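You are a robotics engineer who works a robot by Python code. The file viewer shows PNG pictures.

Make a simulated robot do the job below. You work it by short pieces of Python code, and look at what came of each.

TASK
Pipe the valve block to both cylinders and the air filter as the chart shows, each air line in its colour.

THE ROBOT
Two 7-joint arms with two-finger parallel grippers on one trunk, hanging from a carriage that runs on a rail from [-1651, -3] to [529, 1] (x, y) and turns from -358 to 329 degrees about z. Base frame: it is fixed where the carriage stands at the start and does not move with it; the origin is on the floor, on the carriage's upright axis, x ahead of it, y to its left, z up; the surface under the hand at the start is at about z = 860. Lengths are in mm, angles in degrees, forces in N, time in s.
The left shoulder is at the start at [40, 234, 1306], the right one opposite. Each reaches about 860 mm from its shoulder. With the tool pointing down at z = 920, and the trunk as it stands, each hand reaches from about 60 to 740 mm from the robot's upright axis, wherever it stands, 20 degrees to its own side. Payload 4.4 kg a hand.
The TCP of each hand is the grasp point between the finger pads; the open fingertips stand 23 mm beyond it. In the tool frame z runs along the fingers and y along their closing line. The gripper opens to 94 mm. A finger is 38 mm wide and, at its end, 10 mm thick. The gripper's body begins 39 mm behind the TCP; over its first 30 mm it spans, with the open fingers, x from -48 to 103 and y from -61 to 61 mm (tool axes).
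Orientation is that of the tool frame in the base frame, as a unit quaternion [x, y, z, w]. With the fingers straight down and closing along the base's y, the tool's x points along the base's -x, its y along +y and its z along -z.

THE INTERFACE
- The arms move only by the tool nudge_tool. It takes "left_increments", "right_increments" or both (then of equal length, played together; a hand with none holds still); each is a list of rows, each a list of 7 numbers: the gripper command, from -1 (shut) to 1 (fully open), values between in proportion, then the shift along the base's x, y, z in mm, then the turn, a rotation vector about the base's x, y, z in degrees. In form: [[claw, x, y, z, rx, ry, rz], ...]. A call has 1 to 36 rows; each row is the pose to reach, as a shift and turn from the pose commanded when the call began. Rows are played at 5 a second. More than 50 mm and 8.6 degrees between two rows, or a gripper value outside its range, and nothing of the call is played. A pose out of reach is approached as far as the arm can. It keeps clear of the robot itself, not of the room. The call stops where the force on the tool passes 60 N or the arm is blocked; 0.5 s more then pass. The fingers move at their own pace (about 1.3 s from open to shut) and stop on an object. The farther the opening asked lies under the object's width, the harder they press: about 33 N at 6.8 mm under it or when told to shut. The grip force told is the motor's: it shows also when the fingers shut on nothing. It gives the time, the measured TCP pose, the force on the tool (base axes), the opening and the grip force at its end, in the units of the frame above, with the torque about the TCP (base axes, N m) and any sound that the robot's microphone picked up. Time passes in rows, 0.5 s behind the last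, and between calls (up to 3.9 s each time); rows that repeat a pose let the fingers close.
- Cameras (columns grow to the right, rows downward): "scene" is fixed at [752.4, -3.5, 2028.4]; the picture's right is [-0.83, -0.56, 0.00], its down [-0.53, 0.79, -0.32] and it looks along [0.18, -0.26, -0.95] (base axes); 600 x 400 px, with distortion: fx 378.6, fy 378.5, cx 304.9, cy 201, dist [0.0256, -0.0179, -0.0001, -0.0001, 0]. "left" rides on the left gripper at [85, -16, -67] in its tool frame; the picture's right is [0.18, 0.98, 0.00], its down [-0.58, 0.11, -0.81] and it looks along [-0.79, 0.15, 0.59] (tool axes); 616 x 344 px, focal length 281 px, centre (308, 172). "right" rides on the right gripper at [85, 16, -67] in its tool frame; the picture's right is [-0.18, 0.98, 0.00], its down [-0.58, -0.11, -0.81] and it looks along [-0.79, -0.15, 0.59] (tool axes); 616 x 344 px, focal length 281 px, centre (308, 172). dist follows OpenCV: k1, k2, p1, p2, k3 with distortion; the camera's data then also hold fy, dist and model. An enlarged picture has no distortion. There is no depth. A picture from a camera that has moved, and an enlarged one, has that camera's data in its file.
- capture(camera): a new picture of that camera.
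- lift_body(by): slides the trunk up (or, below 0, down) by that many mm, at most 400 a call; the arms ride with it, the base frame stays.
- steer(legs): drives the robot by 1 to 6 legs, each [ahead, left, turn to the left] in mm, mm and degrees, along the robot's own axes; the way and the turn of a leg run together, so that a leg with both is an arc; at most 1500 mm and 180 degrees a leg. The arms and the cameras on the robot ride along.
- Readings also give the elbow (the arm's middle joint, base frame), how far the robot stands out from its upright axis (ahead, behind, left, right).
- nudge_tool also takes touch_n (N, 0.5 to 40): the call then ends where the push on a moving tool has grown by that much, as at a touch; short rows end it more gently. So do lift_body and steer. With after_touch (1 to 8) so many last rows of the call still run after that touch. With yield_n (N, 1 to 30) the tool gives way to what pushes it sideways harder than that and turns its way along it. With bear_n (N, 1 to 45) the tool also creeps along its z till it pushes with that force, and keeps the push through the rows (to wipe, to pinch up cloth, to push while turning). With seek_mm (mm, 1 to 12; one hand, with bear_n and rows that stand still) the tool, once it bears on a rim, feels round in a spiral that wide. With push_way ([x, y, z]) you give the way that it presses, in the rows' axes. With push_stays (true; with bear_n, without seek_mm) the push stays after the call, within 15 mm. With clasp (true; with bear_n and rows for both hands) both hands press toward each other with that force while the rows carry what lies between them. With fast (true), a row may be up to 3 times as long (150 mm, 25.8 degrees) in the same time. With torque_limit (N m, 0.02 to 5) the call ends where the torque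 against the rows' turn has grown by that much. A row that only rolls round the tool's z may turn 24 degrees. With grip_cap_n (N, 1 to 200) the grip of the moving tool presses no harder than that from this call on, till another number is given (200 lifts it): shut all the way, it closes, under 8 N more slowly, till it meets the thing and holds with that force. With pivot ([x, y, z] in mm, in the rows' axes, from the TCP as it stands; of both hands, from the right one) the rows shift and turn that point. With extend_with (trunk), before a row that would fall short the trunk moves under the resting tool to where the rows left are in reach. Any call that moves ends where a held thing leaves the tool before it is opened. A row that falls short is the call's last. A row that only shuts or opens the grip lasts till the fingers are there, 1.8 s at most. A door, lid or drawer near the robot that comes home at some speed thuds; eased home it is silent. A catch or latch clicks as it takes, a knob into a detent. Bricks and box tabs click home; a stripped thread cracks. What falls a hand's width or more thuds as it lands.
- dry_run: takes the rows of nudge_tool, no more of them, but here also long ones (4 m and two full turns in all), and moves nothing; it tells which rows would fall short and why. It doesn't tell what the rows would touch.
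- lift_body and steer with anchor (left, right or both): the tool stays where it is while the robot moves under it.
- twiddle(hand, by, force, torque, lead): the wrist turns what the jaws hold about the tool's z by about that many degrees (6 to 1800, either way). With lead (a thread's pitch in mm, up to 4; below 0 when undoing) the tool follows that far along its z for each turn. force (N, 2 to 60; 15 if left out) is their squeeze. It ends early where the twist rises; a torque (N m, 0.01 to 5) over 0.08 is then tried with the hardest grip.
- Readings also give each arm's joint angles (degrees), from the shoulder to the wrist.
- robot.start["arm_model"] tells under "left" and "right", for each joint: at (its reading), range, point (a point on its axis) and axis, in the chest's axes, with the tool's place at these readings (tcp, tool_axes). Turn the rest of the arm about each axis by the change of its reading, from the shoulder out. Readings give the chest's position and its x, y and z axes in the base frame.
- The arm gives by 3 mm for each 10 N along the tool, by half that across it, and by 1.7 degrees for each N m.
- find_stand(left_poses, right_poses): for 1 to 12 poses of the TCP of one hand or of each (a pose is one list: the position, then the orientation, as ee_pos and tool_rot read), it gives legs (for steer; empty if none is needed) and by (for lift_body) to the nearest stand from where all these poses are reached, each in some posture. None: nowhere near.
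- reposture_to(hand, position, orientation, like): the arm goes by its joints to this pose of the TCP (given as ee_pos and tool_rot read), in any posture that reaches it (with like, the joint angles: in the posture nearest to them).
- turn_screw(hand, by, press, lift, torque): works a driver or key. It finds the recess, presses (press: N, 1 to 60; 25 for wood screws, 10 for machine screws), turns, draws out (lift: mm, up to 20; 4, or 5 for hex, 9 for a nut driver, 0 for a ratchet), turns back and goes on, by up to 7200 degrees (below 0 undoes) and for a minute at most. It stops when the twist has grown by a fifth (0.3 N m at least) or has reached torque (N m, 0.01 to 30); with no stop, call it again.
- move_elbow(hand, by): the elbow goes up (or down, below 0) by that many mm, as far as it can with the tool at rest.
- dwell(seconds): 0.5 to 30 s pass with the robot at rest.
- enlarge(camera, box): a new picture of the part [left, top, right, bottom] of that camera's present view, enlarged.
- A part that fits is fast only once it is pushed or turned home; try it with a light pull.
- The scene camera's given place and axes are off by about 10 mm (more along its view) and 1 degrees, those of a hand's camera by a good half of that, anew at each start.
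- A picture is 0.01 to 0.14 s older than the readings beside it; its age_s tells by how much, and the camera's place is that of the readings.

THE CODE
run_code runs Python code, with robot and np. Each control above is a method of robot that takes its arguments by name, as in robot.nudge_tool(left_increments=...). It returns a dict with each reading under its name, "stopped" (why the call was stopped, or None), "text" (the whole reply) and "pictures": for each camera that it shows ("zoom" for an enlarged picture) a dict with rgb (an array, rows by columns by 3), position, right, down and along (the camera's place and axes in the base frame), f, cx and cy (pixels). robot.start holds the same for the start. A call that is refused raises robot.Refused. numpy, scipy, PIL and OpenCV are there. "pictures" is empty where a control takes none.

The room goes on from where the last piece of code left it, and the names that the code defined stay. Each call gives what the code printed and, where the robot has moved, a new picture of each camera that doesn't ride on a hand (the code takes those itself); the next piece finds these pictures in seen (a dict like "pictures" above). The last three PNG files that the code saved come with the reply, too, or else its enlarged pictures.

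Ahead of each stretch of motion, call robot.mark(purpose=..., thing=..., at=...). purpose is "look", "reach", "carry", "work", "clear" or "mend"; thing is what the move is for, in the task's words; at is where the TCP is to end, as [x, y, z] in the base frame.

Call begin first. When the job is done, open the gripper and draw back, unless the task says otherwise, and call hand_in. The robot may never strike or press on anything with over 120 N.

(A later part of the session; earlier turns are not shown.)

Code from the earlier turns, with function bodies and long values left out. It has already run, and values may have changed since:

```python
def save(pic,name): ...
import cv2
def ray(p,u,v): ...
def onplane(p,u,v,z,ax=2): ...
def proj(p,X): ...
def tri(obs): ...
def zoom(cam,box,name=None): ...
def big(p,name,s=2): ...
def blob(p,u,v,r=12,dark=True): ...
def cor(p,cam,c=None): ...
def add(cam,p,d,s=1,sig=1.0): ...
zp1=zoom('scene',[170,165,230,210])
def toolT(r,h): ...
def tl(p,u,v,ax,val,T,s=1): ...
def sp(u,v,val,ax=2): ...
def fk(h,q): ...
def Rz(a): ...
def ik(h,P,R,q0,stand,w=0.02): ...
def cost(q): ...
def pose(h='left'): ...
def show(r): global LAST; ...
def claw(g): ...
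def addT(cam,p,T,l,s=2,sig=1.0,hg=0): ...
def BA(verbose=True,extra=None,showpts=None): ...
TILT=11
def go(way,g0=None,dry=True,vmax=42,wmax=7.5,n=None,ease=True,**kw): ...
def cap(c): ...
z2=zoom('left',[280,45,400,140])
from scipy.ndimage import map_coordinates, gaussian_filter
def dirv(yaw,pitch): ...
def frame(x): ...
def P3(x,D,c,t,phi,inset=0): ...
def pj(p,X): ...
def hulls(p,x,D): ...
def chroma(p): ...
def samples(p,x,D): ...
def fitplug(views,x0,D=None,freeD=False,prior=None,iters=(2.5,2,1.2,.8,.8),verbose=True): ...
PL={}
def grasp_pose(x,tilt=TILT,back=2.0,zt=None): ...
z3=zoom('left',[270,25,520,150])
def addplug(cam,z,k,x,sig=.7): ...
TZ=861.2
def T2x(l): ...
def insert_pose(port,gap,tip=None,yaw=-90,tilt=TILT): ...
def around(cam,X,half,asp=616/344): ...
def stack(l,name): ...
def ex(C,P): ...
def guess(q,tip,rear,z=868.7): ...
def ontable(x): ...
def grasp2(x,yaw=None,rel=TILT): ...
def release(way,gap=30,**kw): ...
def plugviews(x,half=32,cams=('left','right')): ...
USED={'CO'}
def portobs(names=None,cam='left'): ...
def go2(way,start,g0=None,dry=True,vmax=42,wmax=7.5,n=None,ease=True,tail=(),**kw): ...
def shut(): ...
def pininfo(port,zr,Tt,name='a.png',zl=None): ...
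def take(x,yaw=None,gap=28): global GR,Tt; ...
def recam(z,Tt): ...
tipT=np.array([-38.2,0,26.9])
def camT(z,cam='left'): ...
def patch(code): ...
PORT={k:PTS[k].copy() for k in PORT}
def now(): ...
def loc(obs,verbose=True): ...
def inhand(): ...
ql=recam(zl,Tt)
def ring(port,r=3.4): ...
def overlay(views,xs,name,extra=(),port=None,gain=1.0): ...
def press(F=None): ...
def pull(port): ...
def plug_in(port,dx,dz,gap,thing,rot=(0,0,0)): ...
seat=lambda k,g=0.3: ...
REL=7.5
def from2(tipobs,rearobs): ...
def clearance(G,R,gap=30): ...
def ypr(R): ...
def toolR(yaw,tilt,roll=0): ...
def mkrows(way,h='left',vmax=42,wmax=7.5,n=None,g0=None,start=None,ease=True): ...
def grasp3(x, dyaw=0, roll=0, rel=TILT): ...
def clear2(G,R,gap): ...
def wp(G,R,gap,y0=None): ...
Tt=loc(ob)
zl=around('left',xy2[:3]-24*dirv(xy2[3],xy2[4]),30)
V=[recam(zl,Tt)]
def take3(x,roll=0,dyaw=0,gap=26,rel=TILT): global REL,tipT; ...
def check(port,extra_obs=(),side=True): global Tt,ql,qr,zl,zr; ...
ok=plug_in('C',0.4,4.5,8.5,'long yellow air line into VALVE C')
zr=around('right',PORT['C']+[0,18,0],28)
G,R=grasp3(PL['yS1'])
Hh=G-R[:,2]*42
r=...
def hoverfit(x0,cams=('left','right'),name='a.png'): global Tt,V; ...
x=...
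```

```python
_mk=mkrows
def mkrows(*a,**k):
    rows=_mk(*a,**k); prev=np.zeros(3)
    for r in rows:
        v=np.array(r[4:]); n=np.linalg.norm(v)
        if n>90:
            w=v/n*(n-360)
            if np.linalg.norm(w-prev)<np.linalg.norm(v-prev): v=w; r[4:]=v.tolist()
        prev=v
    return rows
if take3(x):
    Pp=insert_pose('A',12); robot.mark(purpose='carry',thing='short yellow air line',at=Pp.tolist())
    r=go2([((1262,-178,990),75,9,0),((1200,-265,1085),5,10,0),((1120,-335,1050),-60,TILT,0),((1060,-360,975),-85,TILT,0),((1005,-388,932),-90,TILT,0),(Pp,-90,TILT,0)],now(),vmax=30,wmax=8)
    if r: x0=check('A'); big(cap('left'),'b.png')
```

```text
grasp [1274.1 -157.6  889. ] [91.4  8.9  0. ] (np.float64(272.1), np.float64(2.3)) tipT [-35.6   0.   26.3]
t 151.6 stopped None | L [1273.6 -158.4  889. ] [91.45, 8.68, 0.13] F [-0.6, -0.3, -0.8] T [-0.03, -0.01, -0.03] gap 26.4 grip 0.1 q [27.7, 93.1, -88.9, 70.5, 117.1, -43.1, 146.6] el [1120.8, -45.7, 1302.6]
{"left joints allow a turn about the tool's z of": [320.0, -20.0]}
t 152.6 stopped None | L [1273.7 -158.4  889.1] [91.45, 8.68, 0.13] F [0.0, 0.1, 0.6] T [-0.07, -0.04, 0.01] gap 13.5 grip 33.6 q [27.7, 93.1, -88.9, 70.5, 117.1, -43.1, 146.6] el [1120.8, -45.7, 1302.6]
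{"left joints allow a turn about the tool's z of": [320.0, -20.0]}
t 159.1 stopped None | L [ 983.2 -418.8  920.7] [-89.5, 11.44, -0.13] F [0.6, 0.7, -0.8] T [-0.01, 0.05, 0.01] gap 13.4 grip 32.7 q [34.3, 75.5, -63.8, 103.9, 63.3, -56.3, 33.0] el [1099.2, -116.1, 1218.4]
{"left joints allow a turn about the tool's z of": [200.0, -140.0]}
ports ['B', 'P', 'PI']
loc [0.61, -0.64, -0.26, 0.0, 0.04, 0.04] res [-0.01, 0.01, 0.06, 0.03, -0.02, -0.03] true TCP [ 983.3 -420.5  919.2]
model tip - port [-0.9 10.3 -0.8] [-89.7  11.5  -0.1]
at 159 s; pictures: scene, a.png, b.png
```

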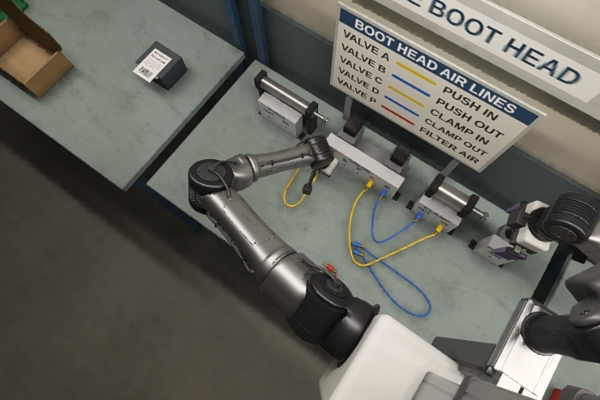

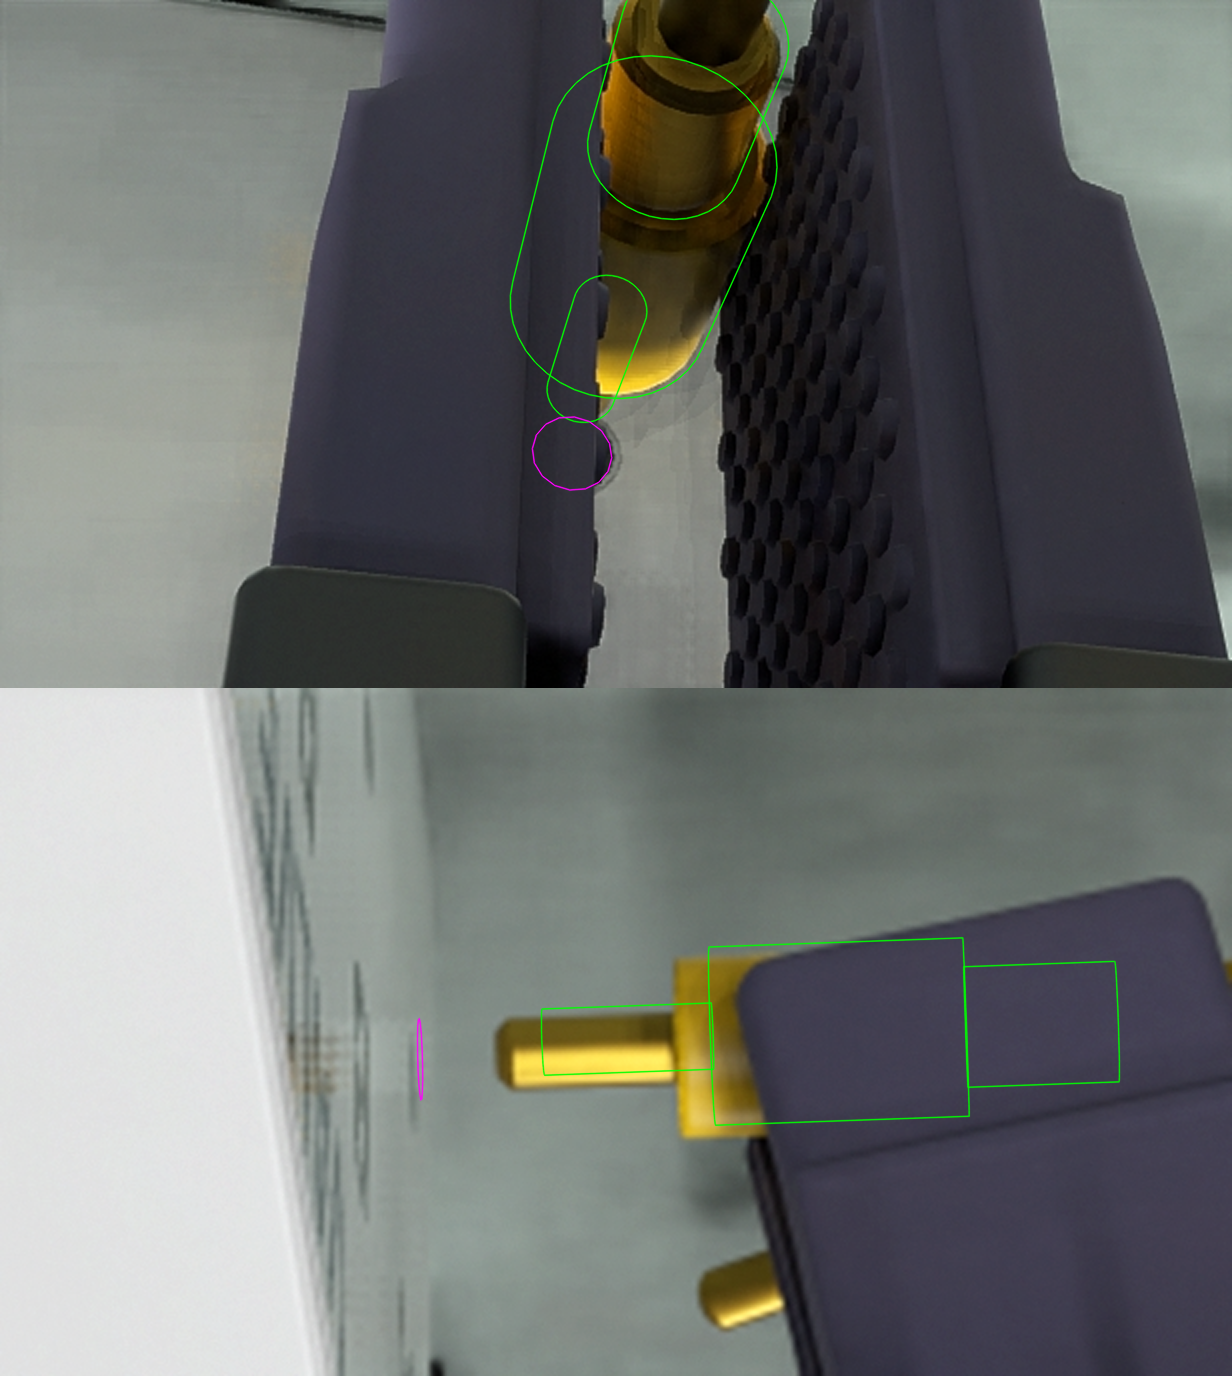

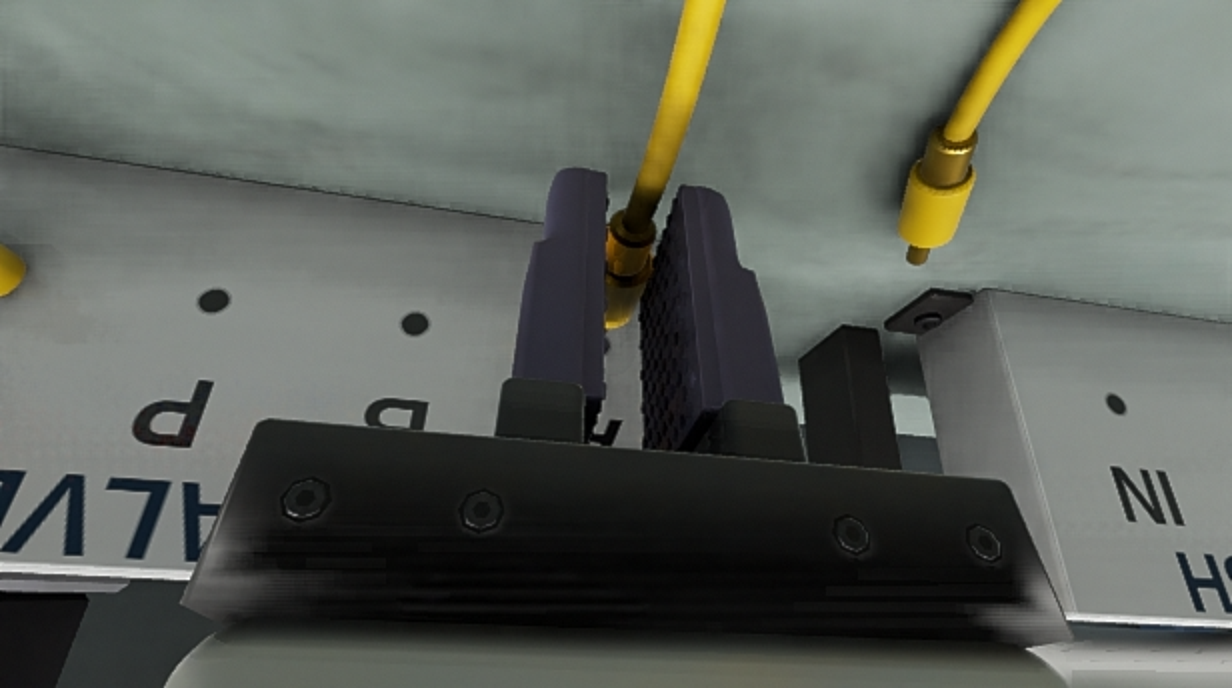

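```python
def pull(port):
    y1=now()[0][1]
    r=show(robot.nudge_tool(left_increments=[[-1,0,0,0,0,0,0]]*5,bear_n=6,push_way=[0,1,0]))
    d=now()[0][1]-y1; print('gave by',round(d,1),'pull',r['left_ft_force']); 
    if d<3.5 and r['left_ft_force'][1]<-4.5: USED.add(port); return True
    return False
ok=plug_in('A',0.9,1.9,7.2,'short yellow air line into VALVE A'); print(ok)
zr=around('right',PORT['A']+[0,18,0],28); L_=cap('left'); stack=[zr,L_]; overlay(stack,[],'a.png')
```

```text
t 161.5 stopped None | L [ 983.2 -437.   921.7] [-89.67, 10.87, -0.03] F [-0.8, 9.8, 2.7] T [0.05, 0.02, 0.0] gap 13.4 grip 32.7 q [36.1, 73.1, -63.0, 100.7, 64.7, -58.7, 30.5] el [1093.0, -129.4, 1212.2]
{"left joints allow a turn about the tool's z of": [200.0, -140.0]}
went 17.3 of 21.2
t 163.0 stopped None | L [ 983.7 -442.   921.2] [-89.58, 10.14, -0.12] F [-1.9, 16.6, 4.5] T [0.19, 0.06, -0.05] gap 13.4 grip 32.4 q [36.9, 72.0, -62.8, 99.3, 65.4, -59.9, 29.5] el [1091.1, -135.4, 1208.2]
{"left joints allow a turn about the tool's z of": [200.0, -280.0], 'heard': 'snap'}
depth 15.1
t 164.2 stopped None | L [ 983.3 -441.3  922.6] [-89.4, 11.61, -0.31] F [0.6, -6.8, -2.8] T [-0.09, -0.03, 0.03] gap 13.6 grip 33.2 q [35.8, 73.1, -62.7, 100.7, 64.3, -58.1, 30.9] el [1095.8, -129.8, 1211.5]
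{"left joints allow a turn about the tool's z of": [200.0, -140.0]}
gave by 0.3 pull [0.6, -6.8, -2.8]
True
at 164 s; pictures: scene, a.png
```

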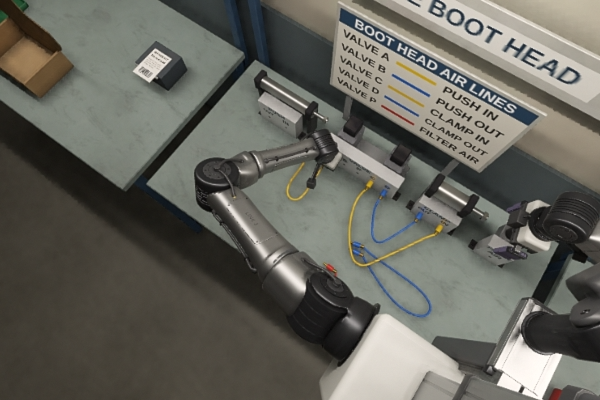

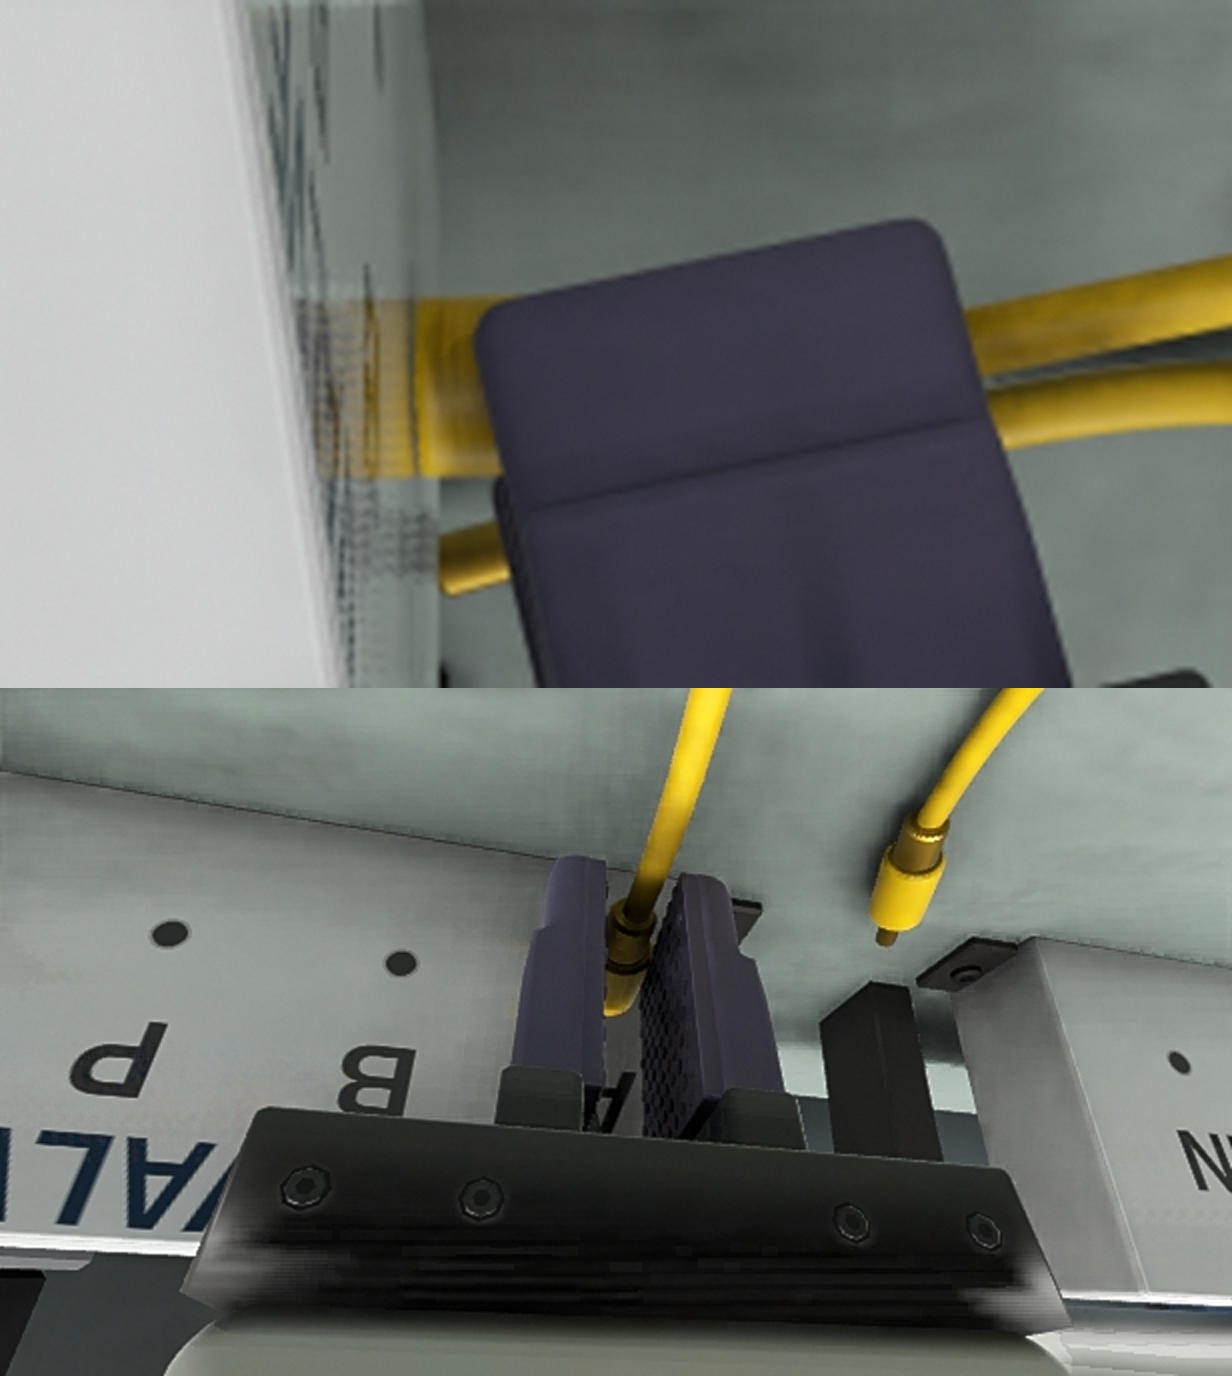

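```python
BLK=[(371,450.5),(545.5,675),(745.5,1014.5),(1124,1273)]
def clear2(G,R,gap):
    ys=np.linspace(-48,48,9)
    body=np.array([(sx*27,y,z) for sx in(-1,1) for y in ys for z in np.linspace(-39,-92,10)]+[(-48,y,z) for y in(-15,0,15) for z in np.linspace(-46,-86,8)]+[(sx*20,sy*(gap/2+17),z) for sx in(-1,1) for sy in(-1,1) for z in(5,-35)]+[(x,y,z) for x in(70,105) for y in(-34,2) for z in(-50,-90)])
    W=G+body@R.T
    d=min(np.sqrt(np.maximum(np.maximum(a-W[:,0],W[:,0]-b),0)**2+np.maximum(W[:,1]+471,0)**2+np.maximum(W[:,2]-969.5,0)**2).min() for a,b in BLK)
    tips=G+np.array([(sx*18,sy*w,z) for sx in(-1,1) for sy in(-1,1) for w,z in((gap/2,23),(gap/2+6,23),(gap/2+10,18))])@R.T
    return round(float(d),1),round(float(tips[:,2].min()-TZ),1)
Tt=loc(portobs()); x0=guess(recam(L_,Tt),(886,250),(928,138)); print(x0)
zl=around('left',x0[:3]-24*dirv(x0[3],0),30); V=[recam(zl,Tt)]
x=fitplug(V,x0,prior=ontable,iters=(5,4,3,2,1.2,.8,.8)); overlay(V+[qr],[x],'a.png')
for dy in(0,-6,-12):
  for ro in(0,-6,-12):
    G,R=grasp3(x,dy,ro); print(dy,ro,clear2(G,R,26),G,np.round(ypr(R),1))
```

```text
ports ['B', 'P', 'PI']
loc [-0.62, -0.54, -0.37, -0.0, -0.02, -0.04] res [-0.11, -0.03, 0.08, -0.01, -0.03, 0.02] true TCP [ 984.3 -442.4  921.8]
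len 47.6
[1072.1 -473.4  868.7  -67.     0. ]
plug [1070.9 -472.5  870.4  -67.9    3. ] n [37] rms 0.69 sleeve z 869.1 
0 0 (4.0, -0.6) [1055.5 -434.7  887.3] [-67.9  14.    0. ]
0 -6 (10.6, -2.5) [1057.3 -433.9  887.2] [-66.7  14.   -6.2]
0 -12 (17.8, -4.4) [1059.1 -433.2  886.9] [-65.5  13.8 -12.3]
-6 0 (7.6, -0.6) [1057.1 -434.1  887.3] [-73.9  14.    0. ]
-6 -6 (12.3, -2.5) [1059.  -433.5  887.2] [-72.7  14.   -6.2]
-6 -12 (18.7, -4.4) [1060.9 -433.   886.9] [-71.5  13.8 -12.3]
-12 0 (12.4, -0.6) [1058.8 -433.7  887.3] [-79.9  14.    0. ]
-12 -6 (15.3, -2.5) [1060.7 -433.4  887.2] [-78.7  14.   -6.2]
-12 -12 (20.5, -4.4) [1062.7 -433.   886.9] [-77.5  13.8 -12.3]
at 164 s; pictures: a.png
```

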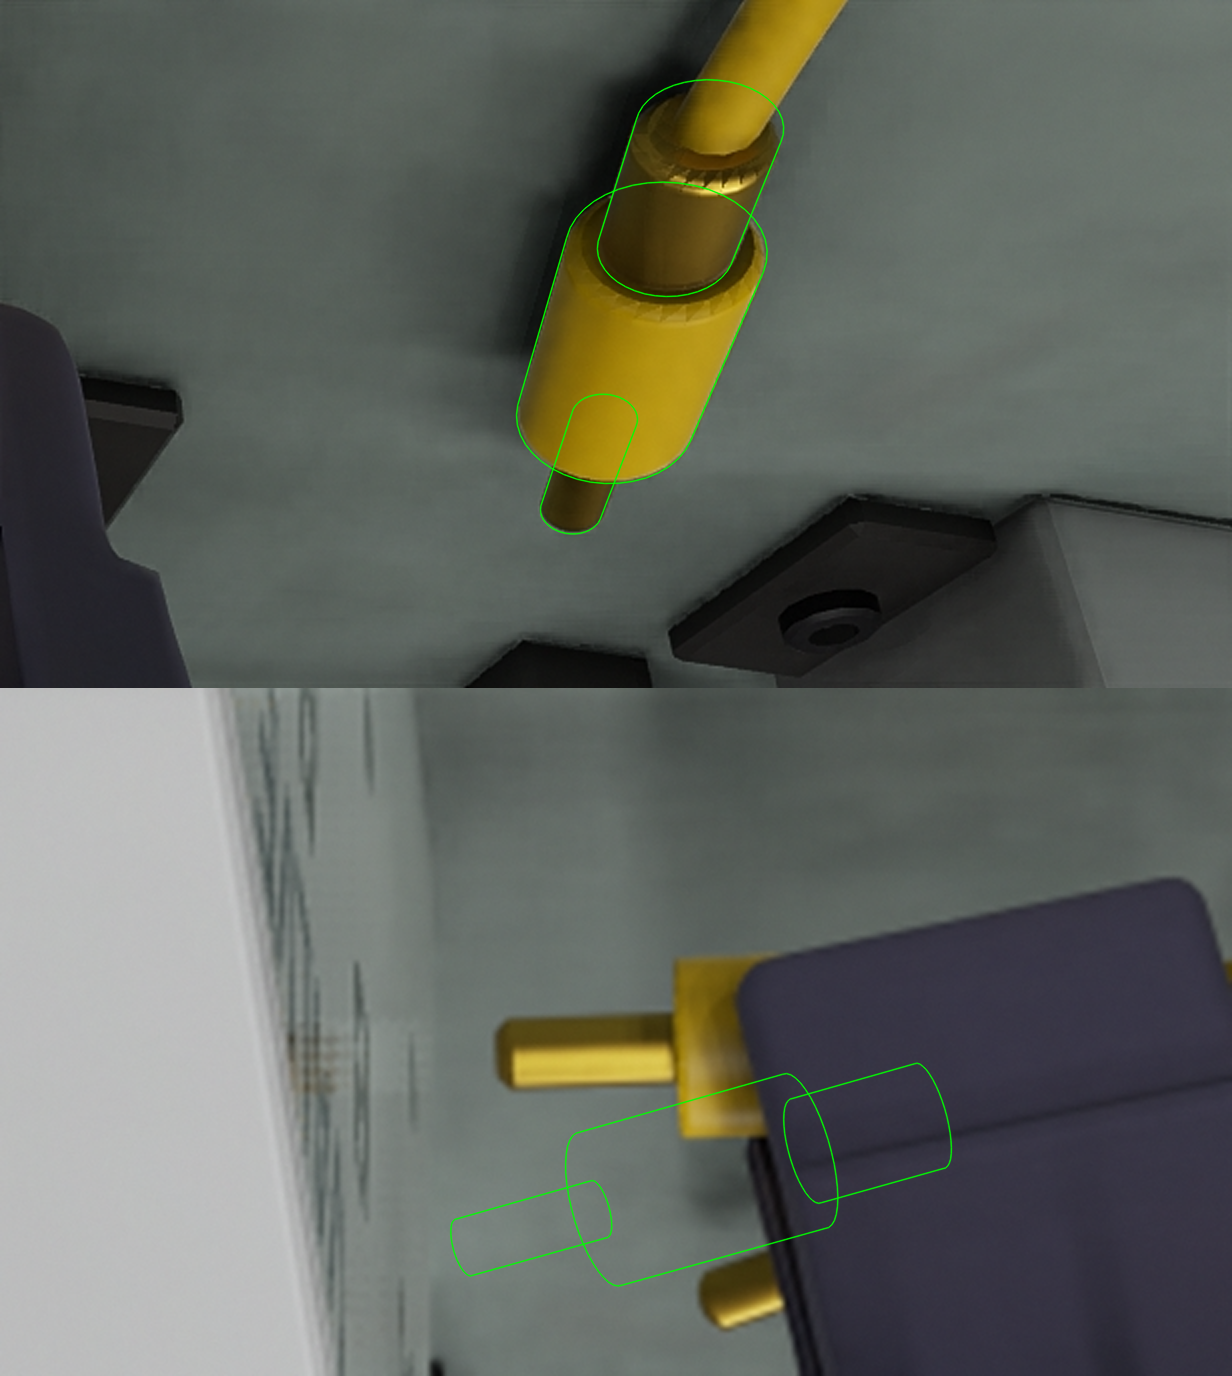

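```python
xs2=x.copy(); G,R=grasp3(xs2,-10,0,9)
robot.mark(purpose='reach',thing='short yellow air line, second plug',at=G.tolist())
Hh=G-R[:,2]*42
r=release([((986,-433,950),-90,11,30),((1030,-425,950),-84,12,30),wp(Hh,R,30)],vmax=22)
if r: x=hoverfit(xs2); xx=fitplug(V,x); print(clear2(*grasp3(x,-10,0,9),26))
```

```text
t 167.5 stopped None | L [1056.3 -422.   928.9] [-78.26, 11.51, 0.04] F [-0.3, 0.2, 0.3] T [-0.01, 0.05, 0.02] gap 29.4 grip 0.1 q [33.1, 78.7, -61.3, 95.6, 69.9, -54.1, 32.4] el [1110.3, -106.2, 1237.7]
{"left joints allow a turn about the tool's z of": [200.0, -140.0]}
ports ['PO', 'PI']
loc [-0.54, -0.5, -0.47, 0.0, 0.04, -0.06] res [-0.04, -0.01, -0.01, -0.02] true TCP [1057.9 -423.2  927.6]
plug [1071.7 -472.7  870.2  -67.7    3. ] n [37] rms 0.48 sleeve z 869.0 
plug [1071.  -470.9  871.6  -67.7    2.7] n [37, 14] rms 0.8 sleeve z 870.4 
(8.3, 0.3)
at 168 s; pictures: scene, a.png
```

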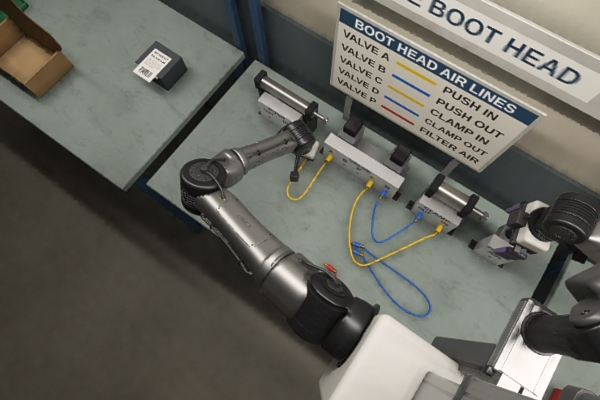

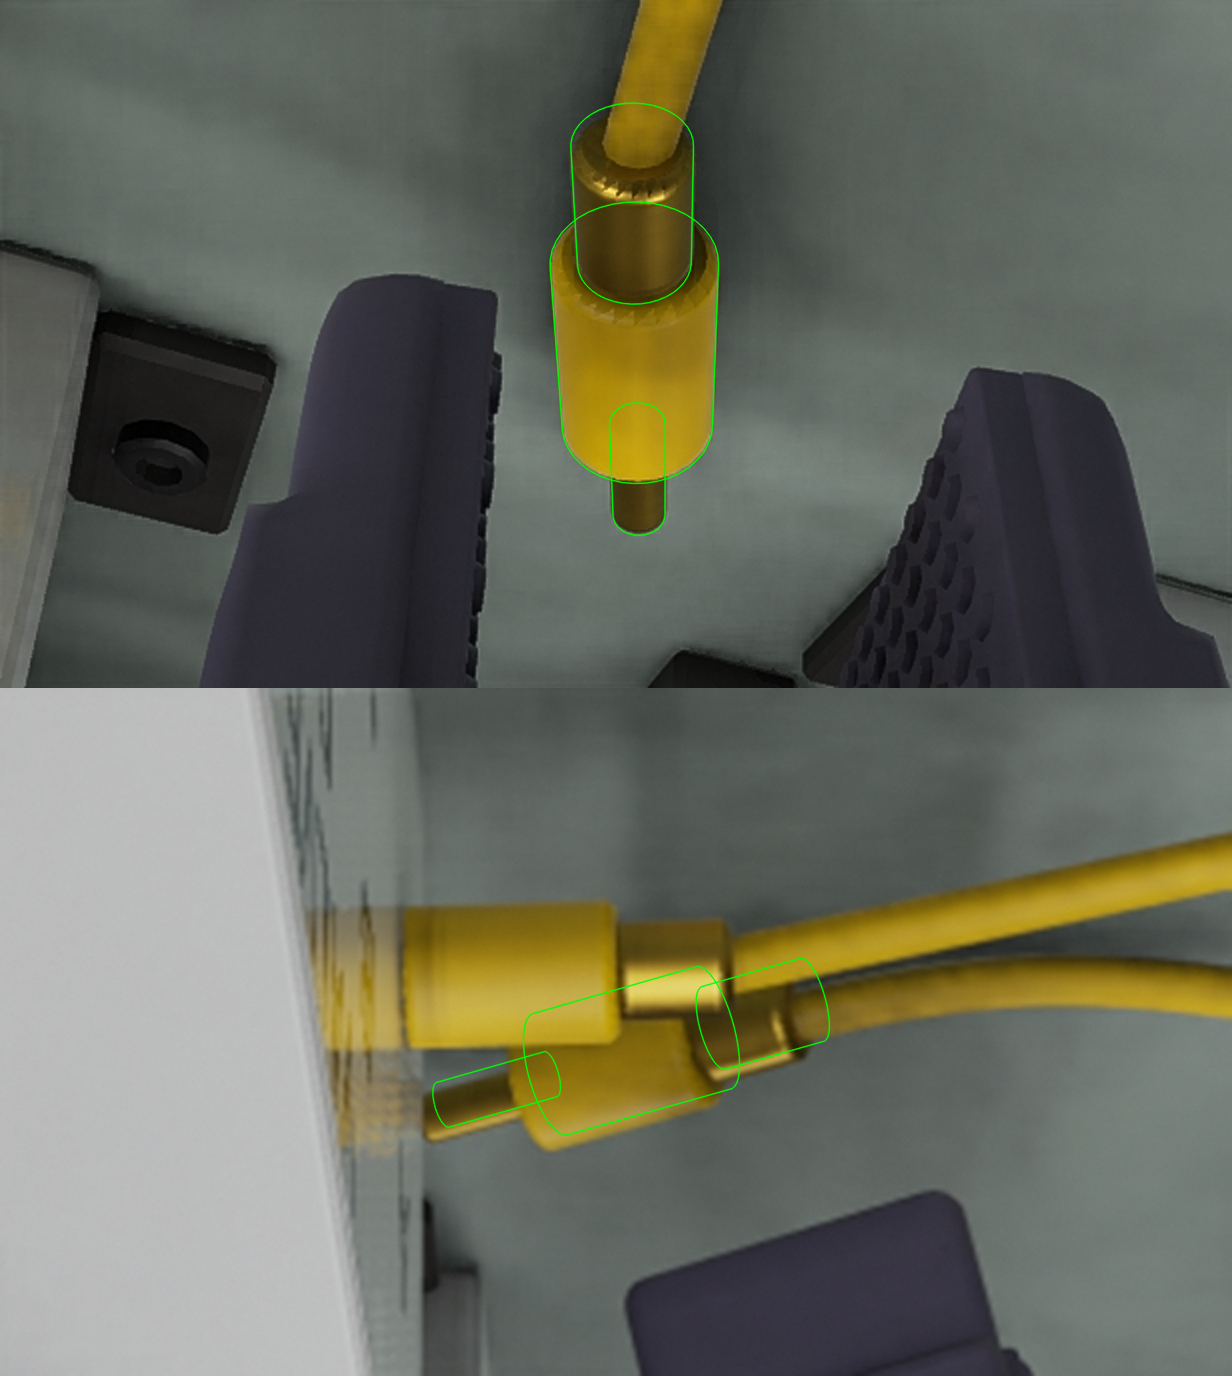

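```python
x2=x.copy(); x2[:3]+=dirv(x[3],0)*1.2
if take3(x2,0,-10,rel=9):
    tipT=tipT+[-1.2,0,1.0]
    Pp=insert_pose('PI',13,tilt=REL); robot.mark(purpose='carry',thing='short yellow air line, second plug',at=Pp.tolist())
    r=go2([((1062,-412,908),-84,11,0),((1120,-405,921),-90,REL,0),(Pp,-90,REL,0)],now(),vmax=20)
    if r: x0=check('PI')
```

```text
grasp [1059.4 -435.7  888.2] [-77.7  12.    0. ] (7.3, 0.3) tipT [-35.3   0.   25.8]
t 170.4 stopped None | L [1058.7 -434.8  889.1] [-77.77, 12.26, 0.16] F [-0.8, -0.3, 0.8] T [0.03, 0.03, 0.01] gap 26.4 grip 0.0 q [32.0, 73.6, -61.9, 89.2, 67.3, -51.4, 31.7] el [1095.3, -123.9, 1210.0]
{"left joints allow a turn about the tool's z of": [200.0, -140.0]}
t 171.2 stopped None | L [1058.7 -434.9  889.2] [-77.77, 12.26, 0.16] F [-0.2, 0.2, -0.2] T [-0.01, -0.02, -0.01] gap 13.3 grip 33.3 q [32.0, 73.6, -61.9, 89.2, 67.3, -51.3, 31.7] el [1095.3, -123.9, 1210.0]
{"left joints allow a turn about the tool's z of": [200.0, -140.0]}
t 173.4 stopped None | L [1165.6 -416.8  922. ] [-89.84, 9.08, -0.01] F [-0.6, -0.5, 0.0] T [0.01, -0.01, 0.06] gap 13.3 grip 33.3 q [32.4, 77.9, -58.9, 74.9, 87.2, -53.5, -5.7] el [1106.7, -109.3, 1232.9]
{"left joints allow a turn about the tool's z of": [160.0, -170.0]}
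ports ['PO']
loc [-0.08, 0.31, -0.72, 0.02, 0.03, 0.01] res [0.0, -0.06] true TCP [1164.5 -418.1  919.8]
model tip - port [-0.5 12.6 -2.3] [-89.8   9.    0.2]
at 177 s; pictures: scene, a.png
```

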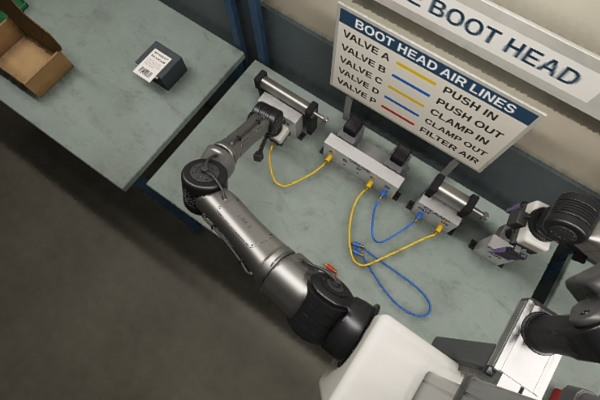

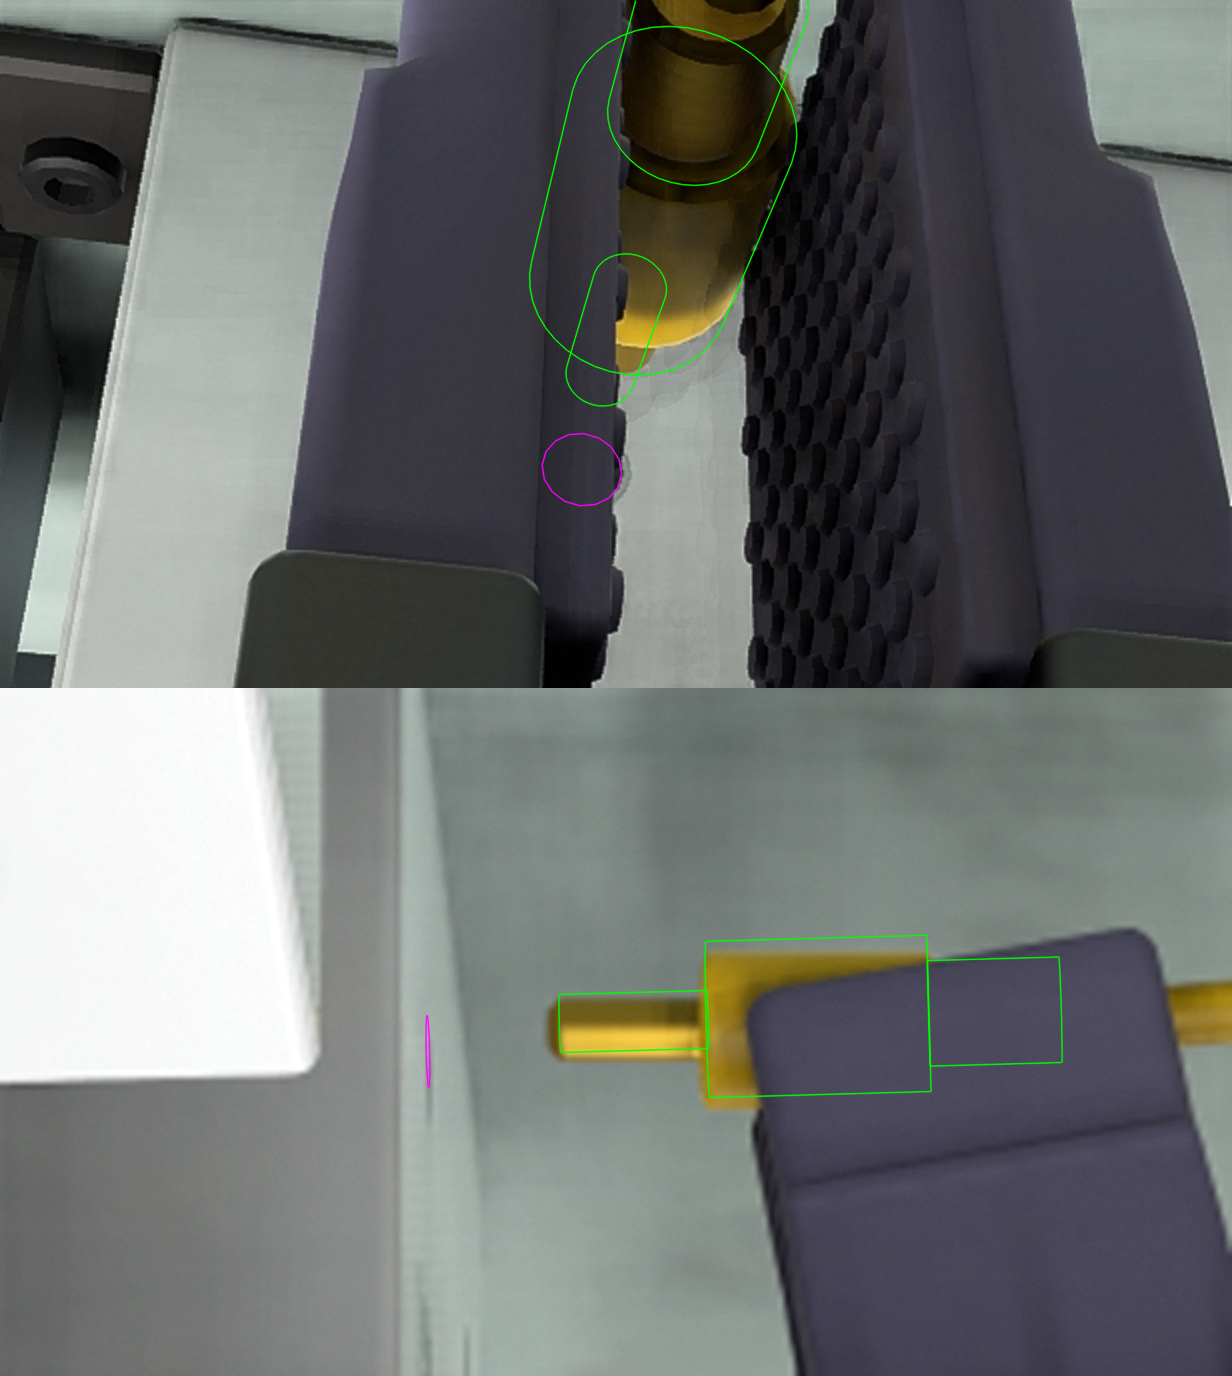

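```python
ok=plug_in('PI',0.5,4.0,11.0,'short yellow air line into PUSH IN',rot=(-1.2,0,0)); print(ok)
zr=around('right',PORT['PI']+[0,18,0],28); big(zr,'a.png')
```

```text
t 184.2 stopped None | L [1164.6 -437.1  924.9] [-89.84, 9.57, -0.01] F [-3.1, 7.1, 1.1] T [0.12, 0.05, -0.06] gap 13.2 grip 33.5 q [34.9, 75.1, -57.8, 71.4, 85.9, -56.0, -6.9] el [1101.3, -121.8, 1223.1]
{"left joints allow a turn about the tool's z of": [160.0, -180.0]}
went 20.5 of 25.0
t 185.9 stopped None | L [1164.5 -444.5  924.3] [-89.84, 9.0, 0.07] F [-4.9, 17.8, 2.7] T [0.37, 0.09, -0.02] gap 13.2 grip 33.0 q [36.3, 73.6, -57.5, 69.6, 85.1, -57.8, -7.4] el [1098.1, -129.1, 1215.5]
{"left joints allow a turn about the tool's z of": [160.0, -180.0], 'heard': 'snap'}
depth 15.9
t 187.4 stopped None | L [1165.4 -443.   926.2] [-89.52, 10.71, 0.12] F [0.2, -6.7, -3.2] T [-0.17, -0.03, 0.06] gap 13.2 grip 32.9 q [34.5, 75.0, -57.4, 71.7, 85.6, -55.0, -6.4] el [1097.4, -120.7, 1221.2]
{"left joints allow a turn about the tool's z of": [160.0, -180.0]}
gave by 1.7 pull [0.2, -6.7, -3.2]
True
at 187 s; pictures: scene, a.png
```

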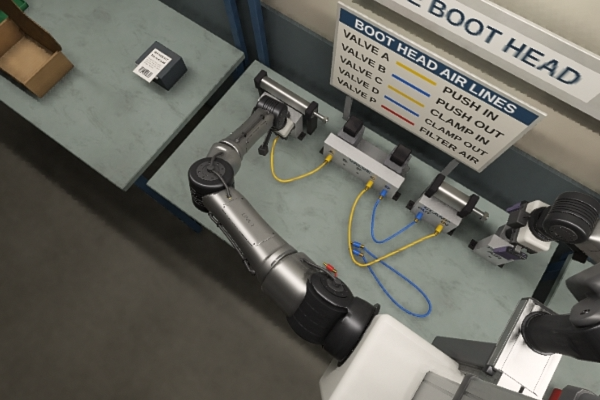

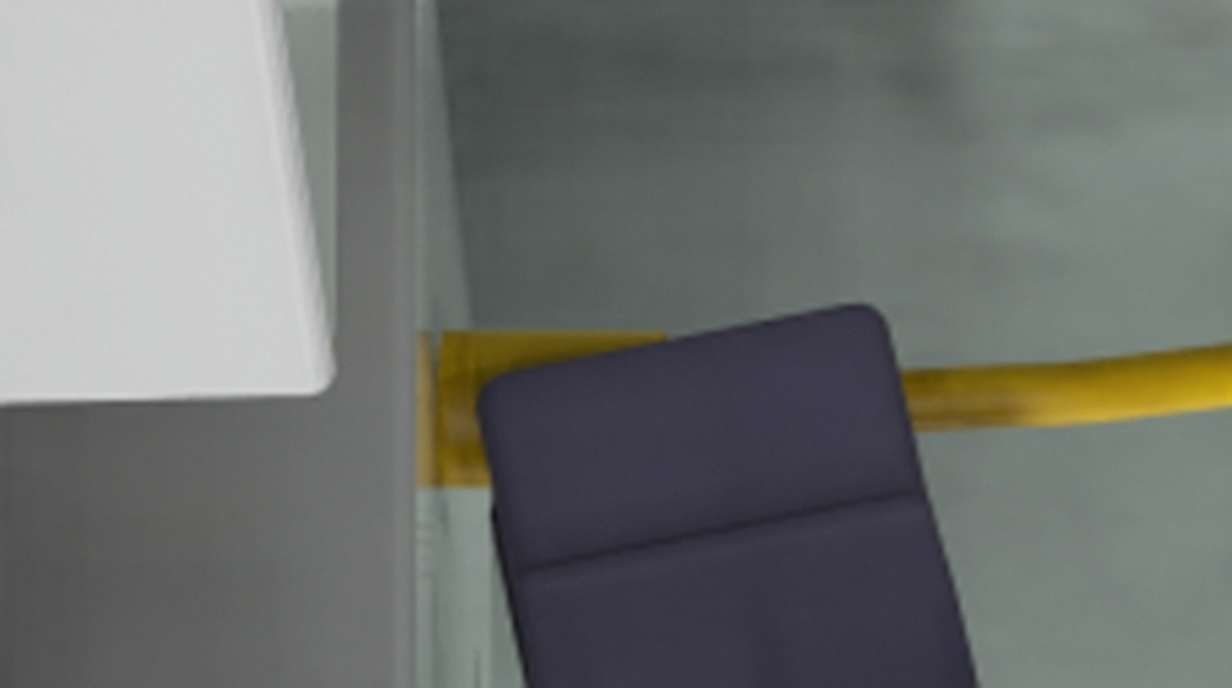

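```python
zs=zoom('scene',[335,225,405,280]); big(zs,'a.png'); zr=zoom('right',[330,10,480,120]); big(zr,'b.png'); zs2=zoom('scene',[290,170,480,340]); big(zs2,'c.png')
```

```text
at 187 s; pictures: a.png, b.png, c.png
```

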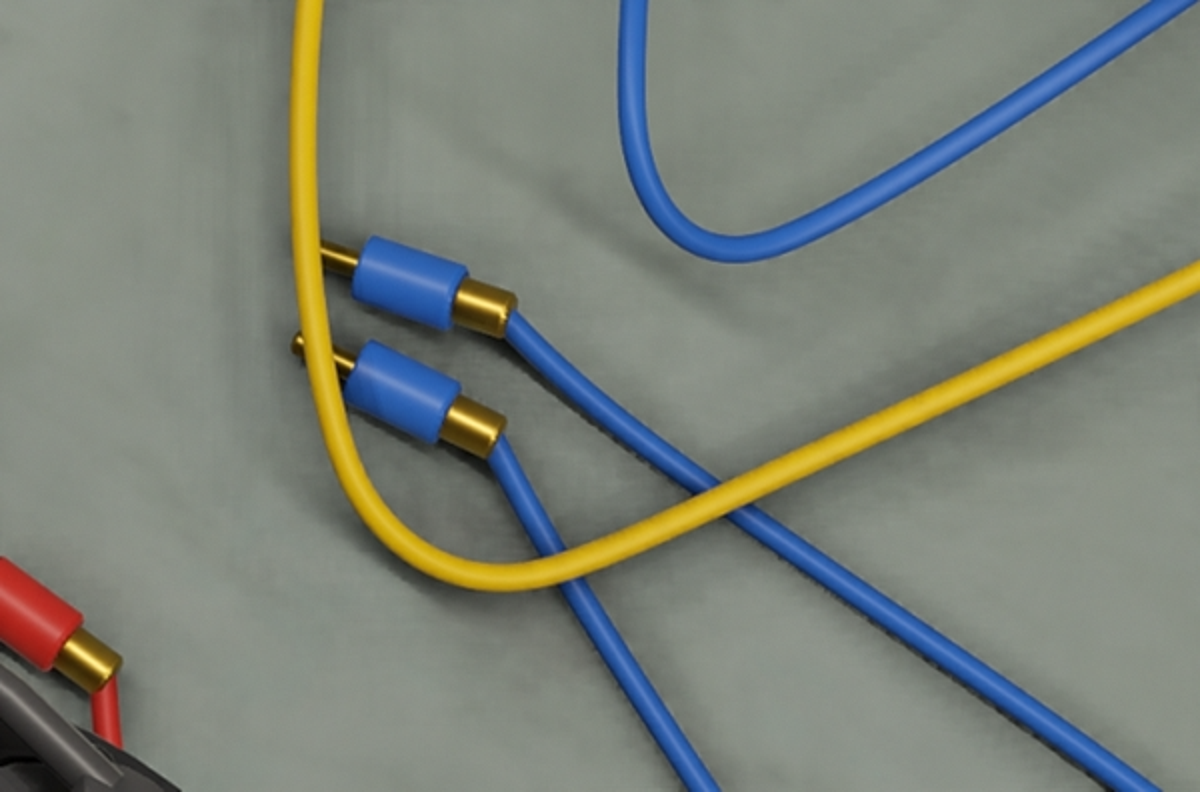

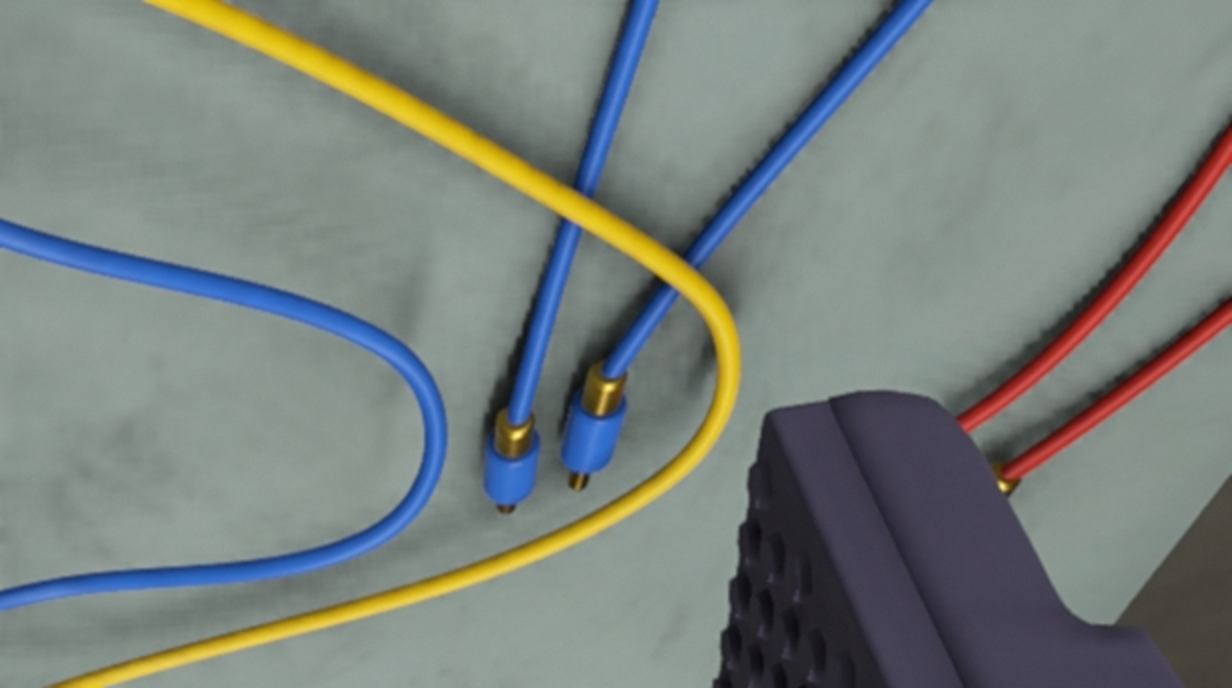

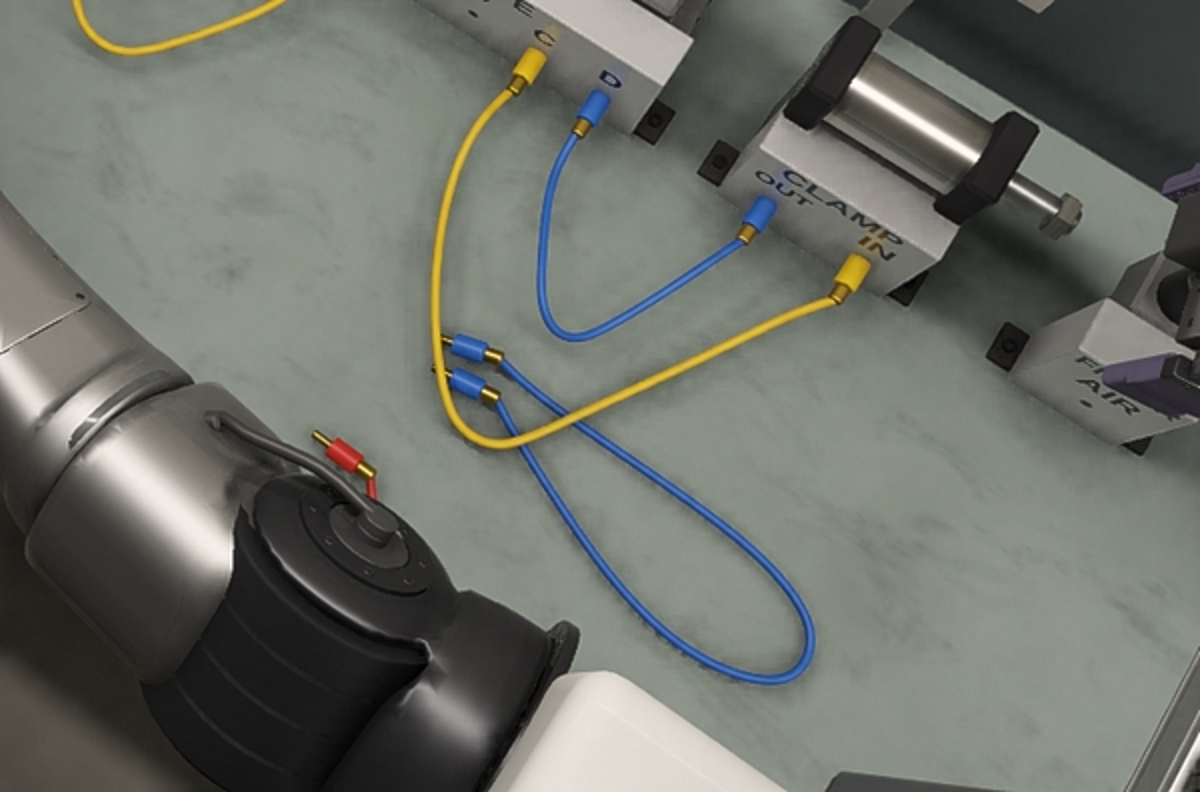

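```python
def centerline(p,color):
    hsv=cv2.cvtColor(p['rgb'],cv2.COLOR_RGB2HSV); h,s,v=[hsv[...,i].astype(int) for i in range(3)]
    m={'y':(h>=20)&(h<=32)&(s>150)&(v>90),'b':(h>=100)&(h<=118)&(s>120)&(v>70),'r':((h<6)|(h>172))&(s>130)&(v>70)}[color]
    d=cv2.distanceTransform(m.astype(np.uint8),cv2.DIST_L2,5); d=gaussian_filter(d,.8)
    ridge=(d>1.2)&(d>=cv2.dilate(d,np.ones((3,3)))-.35); return np.argwhere(ridge)[:,::-1].astype(float)
from scipy.spatial import cKDTree
def heights(qa,qb,color,pts):
    tr=cKDTree(centerline(qb,color)); out=[]
    for u,v in pts:
        zs_=np.arange(862,950,.5); X=np.array([onplane(qa,u/2-.25,v/2-.25,z) for z in zs_]); d,_=tr.query(pj(qb,X)); i=np.argmin(gaussian_filter(d,2)); out.append(X[i]); print((u,v),X[i],round(d[i],1))
    return np.array(out)
qs,qr=cor(zs,'scene'),cor(zr,'right')
Y=heights(qs,qr,'y',[(309,20),(304,140),(308,260),(322,370),(345,465),(410,548),(500,578),(570,565),(720,500),(900,413),(1100,312)])
for k,t,r_ in(('bL1',(305,250),(512,315)),('bL2',(295,343),(500,440))):
    PL[k]=fitplug([qs,qr],guess(qs,t,r_),iters=(4,3,2,1.2,.8))
q2=cor(zs2,'scene'); print('blue apex',onplane(q2,795/2,677/2,864),'legs',[onplane(q2,u/2,v/2,864) for u,v in[(680,495),(760,555),(600,560),(680,648)]],'bS apex',T2x([(zs,'scene',725,250),(zr,'right',437,440)]))
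```

```text
(309, 20) [ 804.5 -313.7  880. ] 0.5
(304, 140) [ 790.6 -289.9  883. ] 0.7
(308, 260) [ 775.5 -267.9  885. ] 0.4
(322, 370) [ 760.  -249.6  885.5] 0.5
(345, 465) [ 744.9 -235.8  883.5] 0.6
(410, 548) [ 723.9 -230.2  877. ] 0.3
(500, 578) [ 704.5 -237.3  869.5] 1.9
(570, 565) [ 694.2 -246.4  878.5] 0.1
(720, 500) [ 675.1 -277.6  873.5] 0.3
(900, 413) [ 653.2 -316.3  871.5] 0.5
(1100, 312) [ 629.3 -359.8  872.5] 0.4
len 46.7
plug [ 778.6 -274.8  863.    12.8  -13.7] n [39, 23] rms 0.98 sleeve z 868.8 
len 48.3
plug [ 768.7 -256.3  866.6    6.3   -5.2] n [35, 30] rms 0.92 sleeve z 868.9 
blue apex [ 470.1 -222.1  864. ] legs [array([ 588.8, -278.6,  864. ]), array([ 526.5, -275.4,  864. ]), array([ 609.9, -212.8,  864. ]), array([ 539.1, -195.3,  864. ])] bS apex (array([ 705.9, -315.8,  913.2]), [2.5, 2.5])
at 187 s; pictures: none, as the robot has not moved
```

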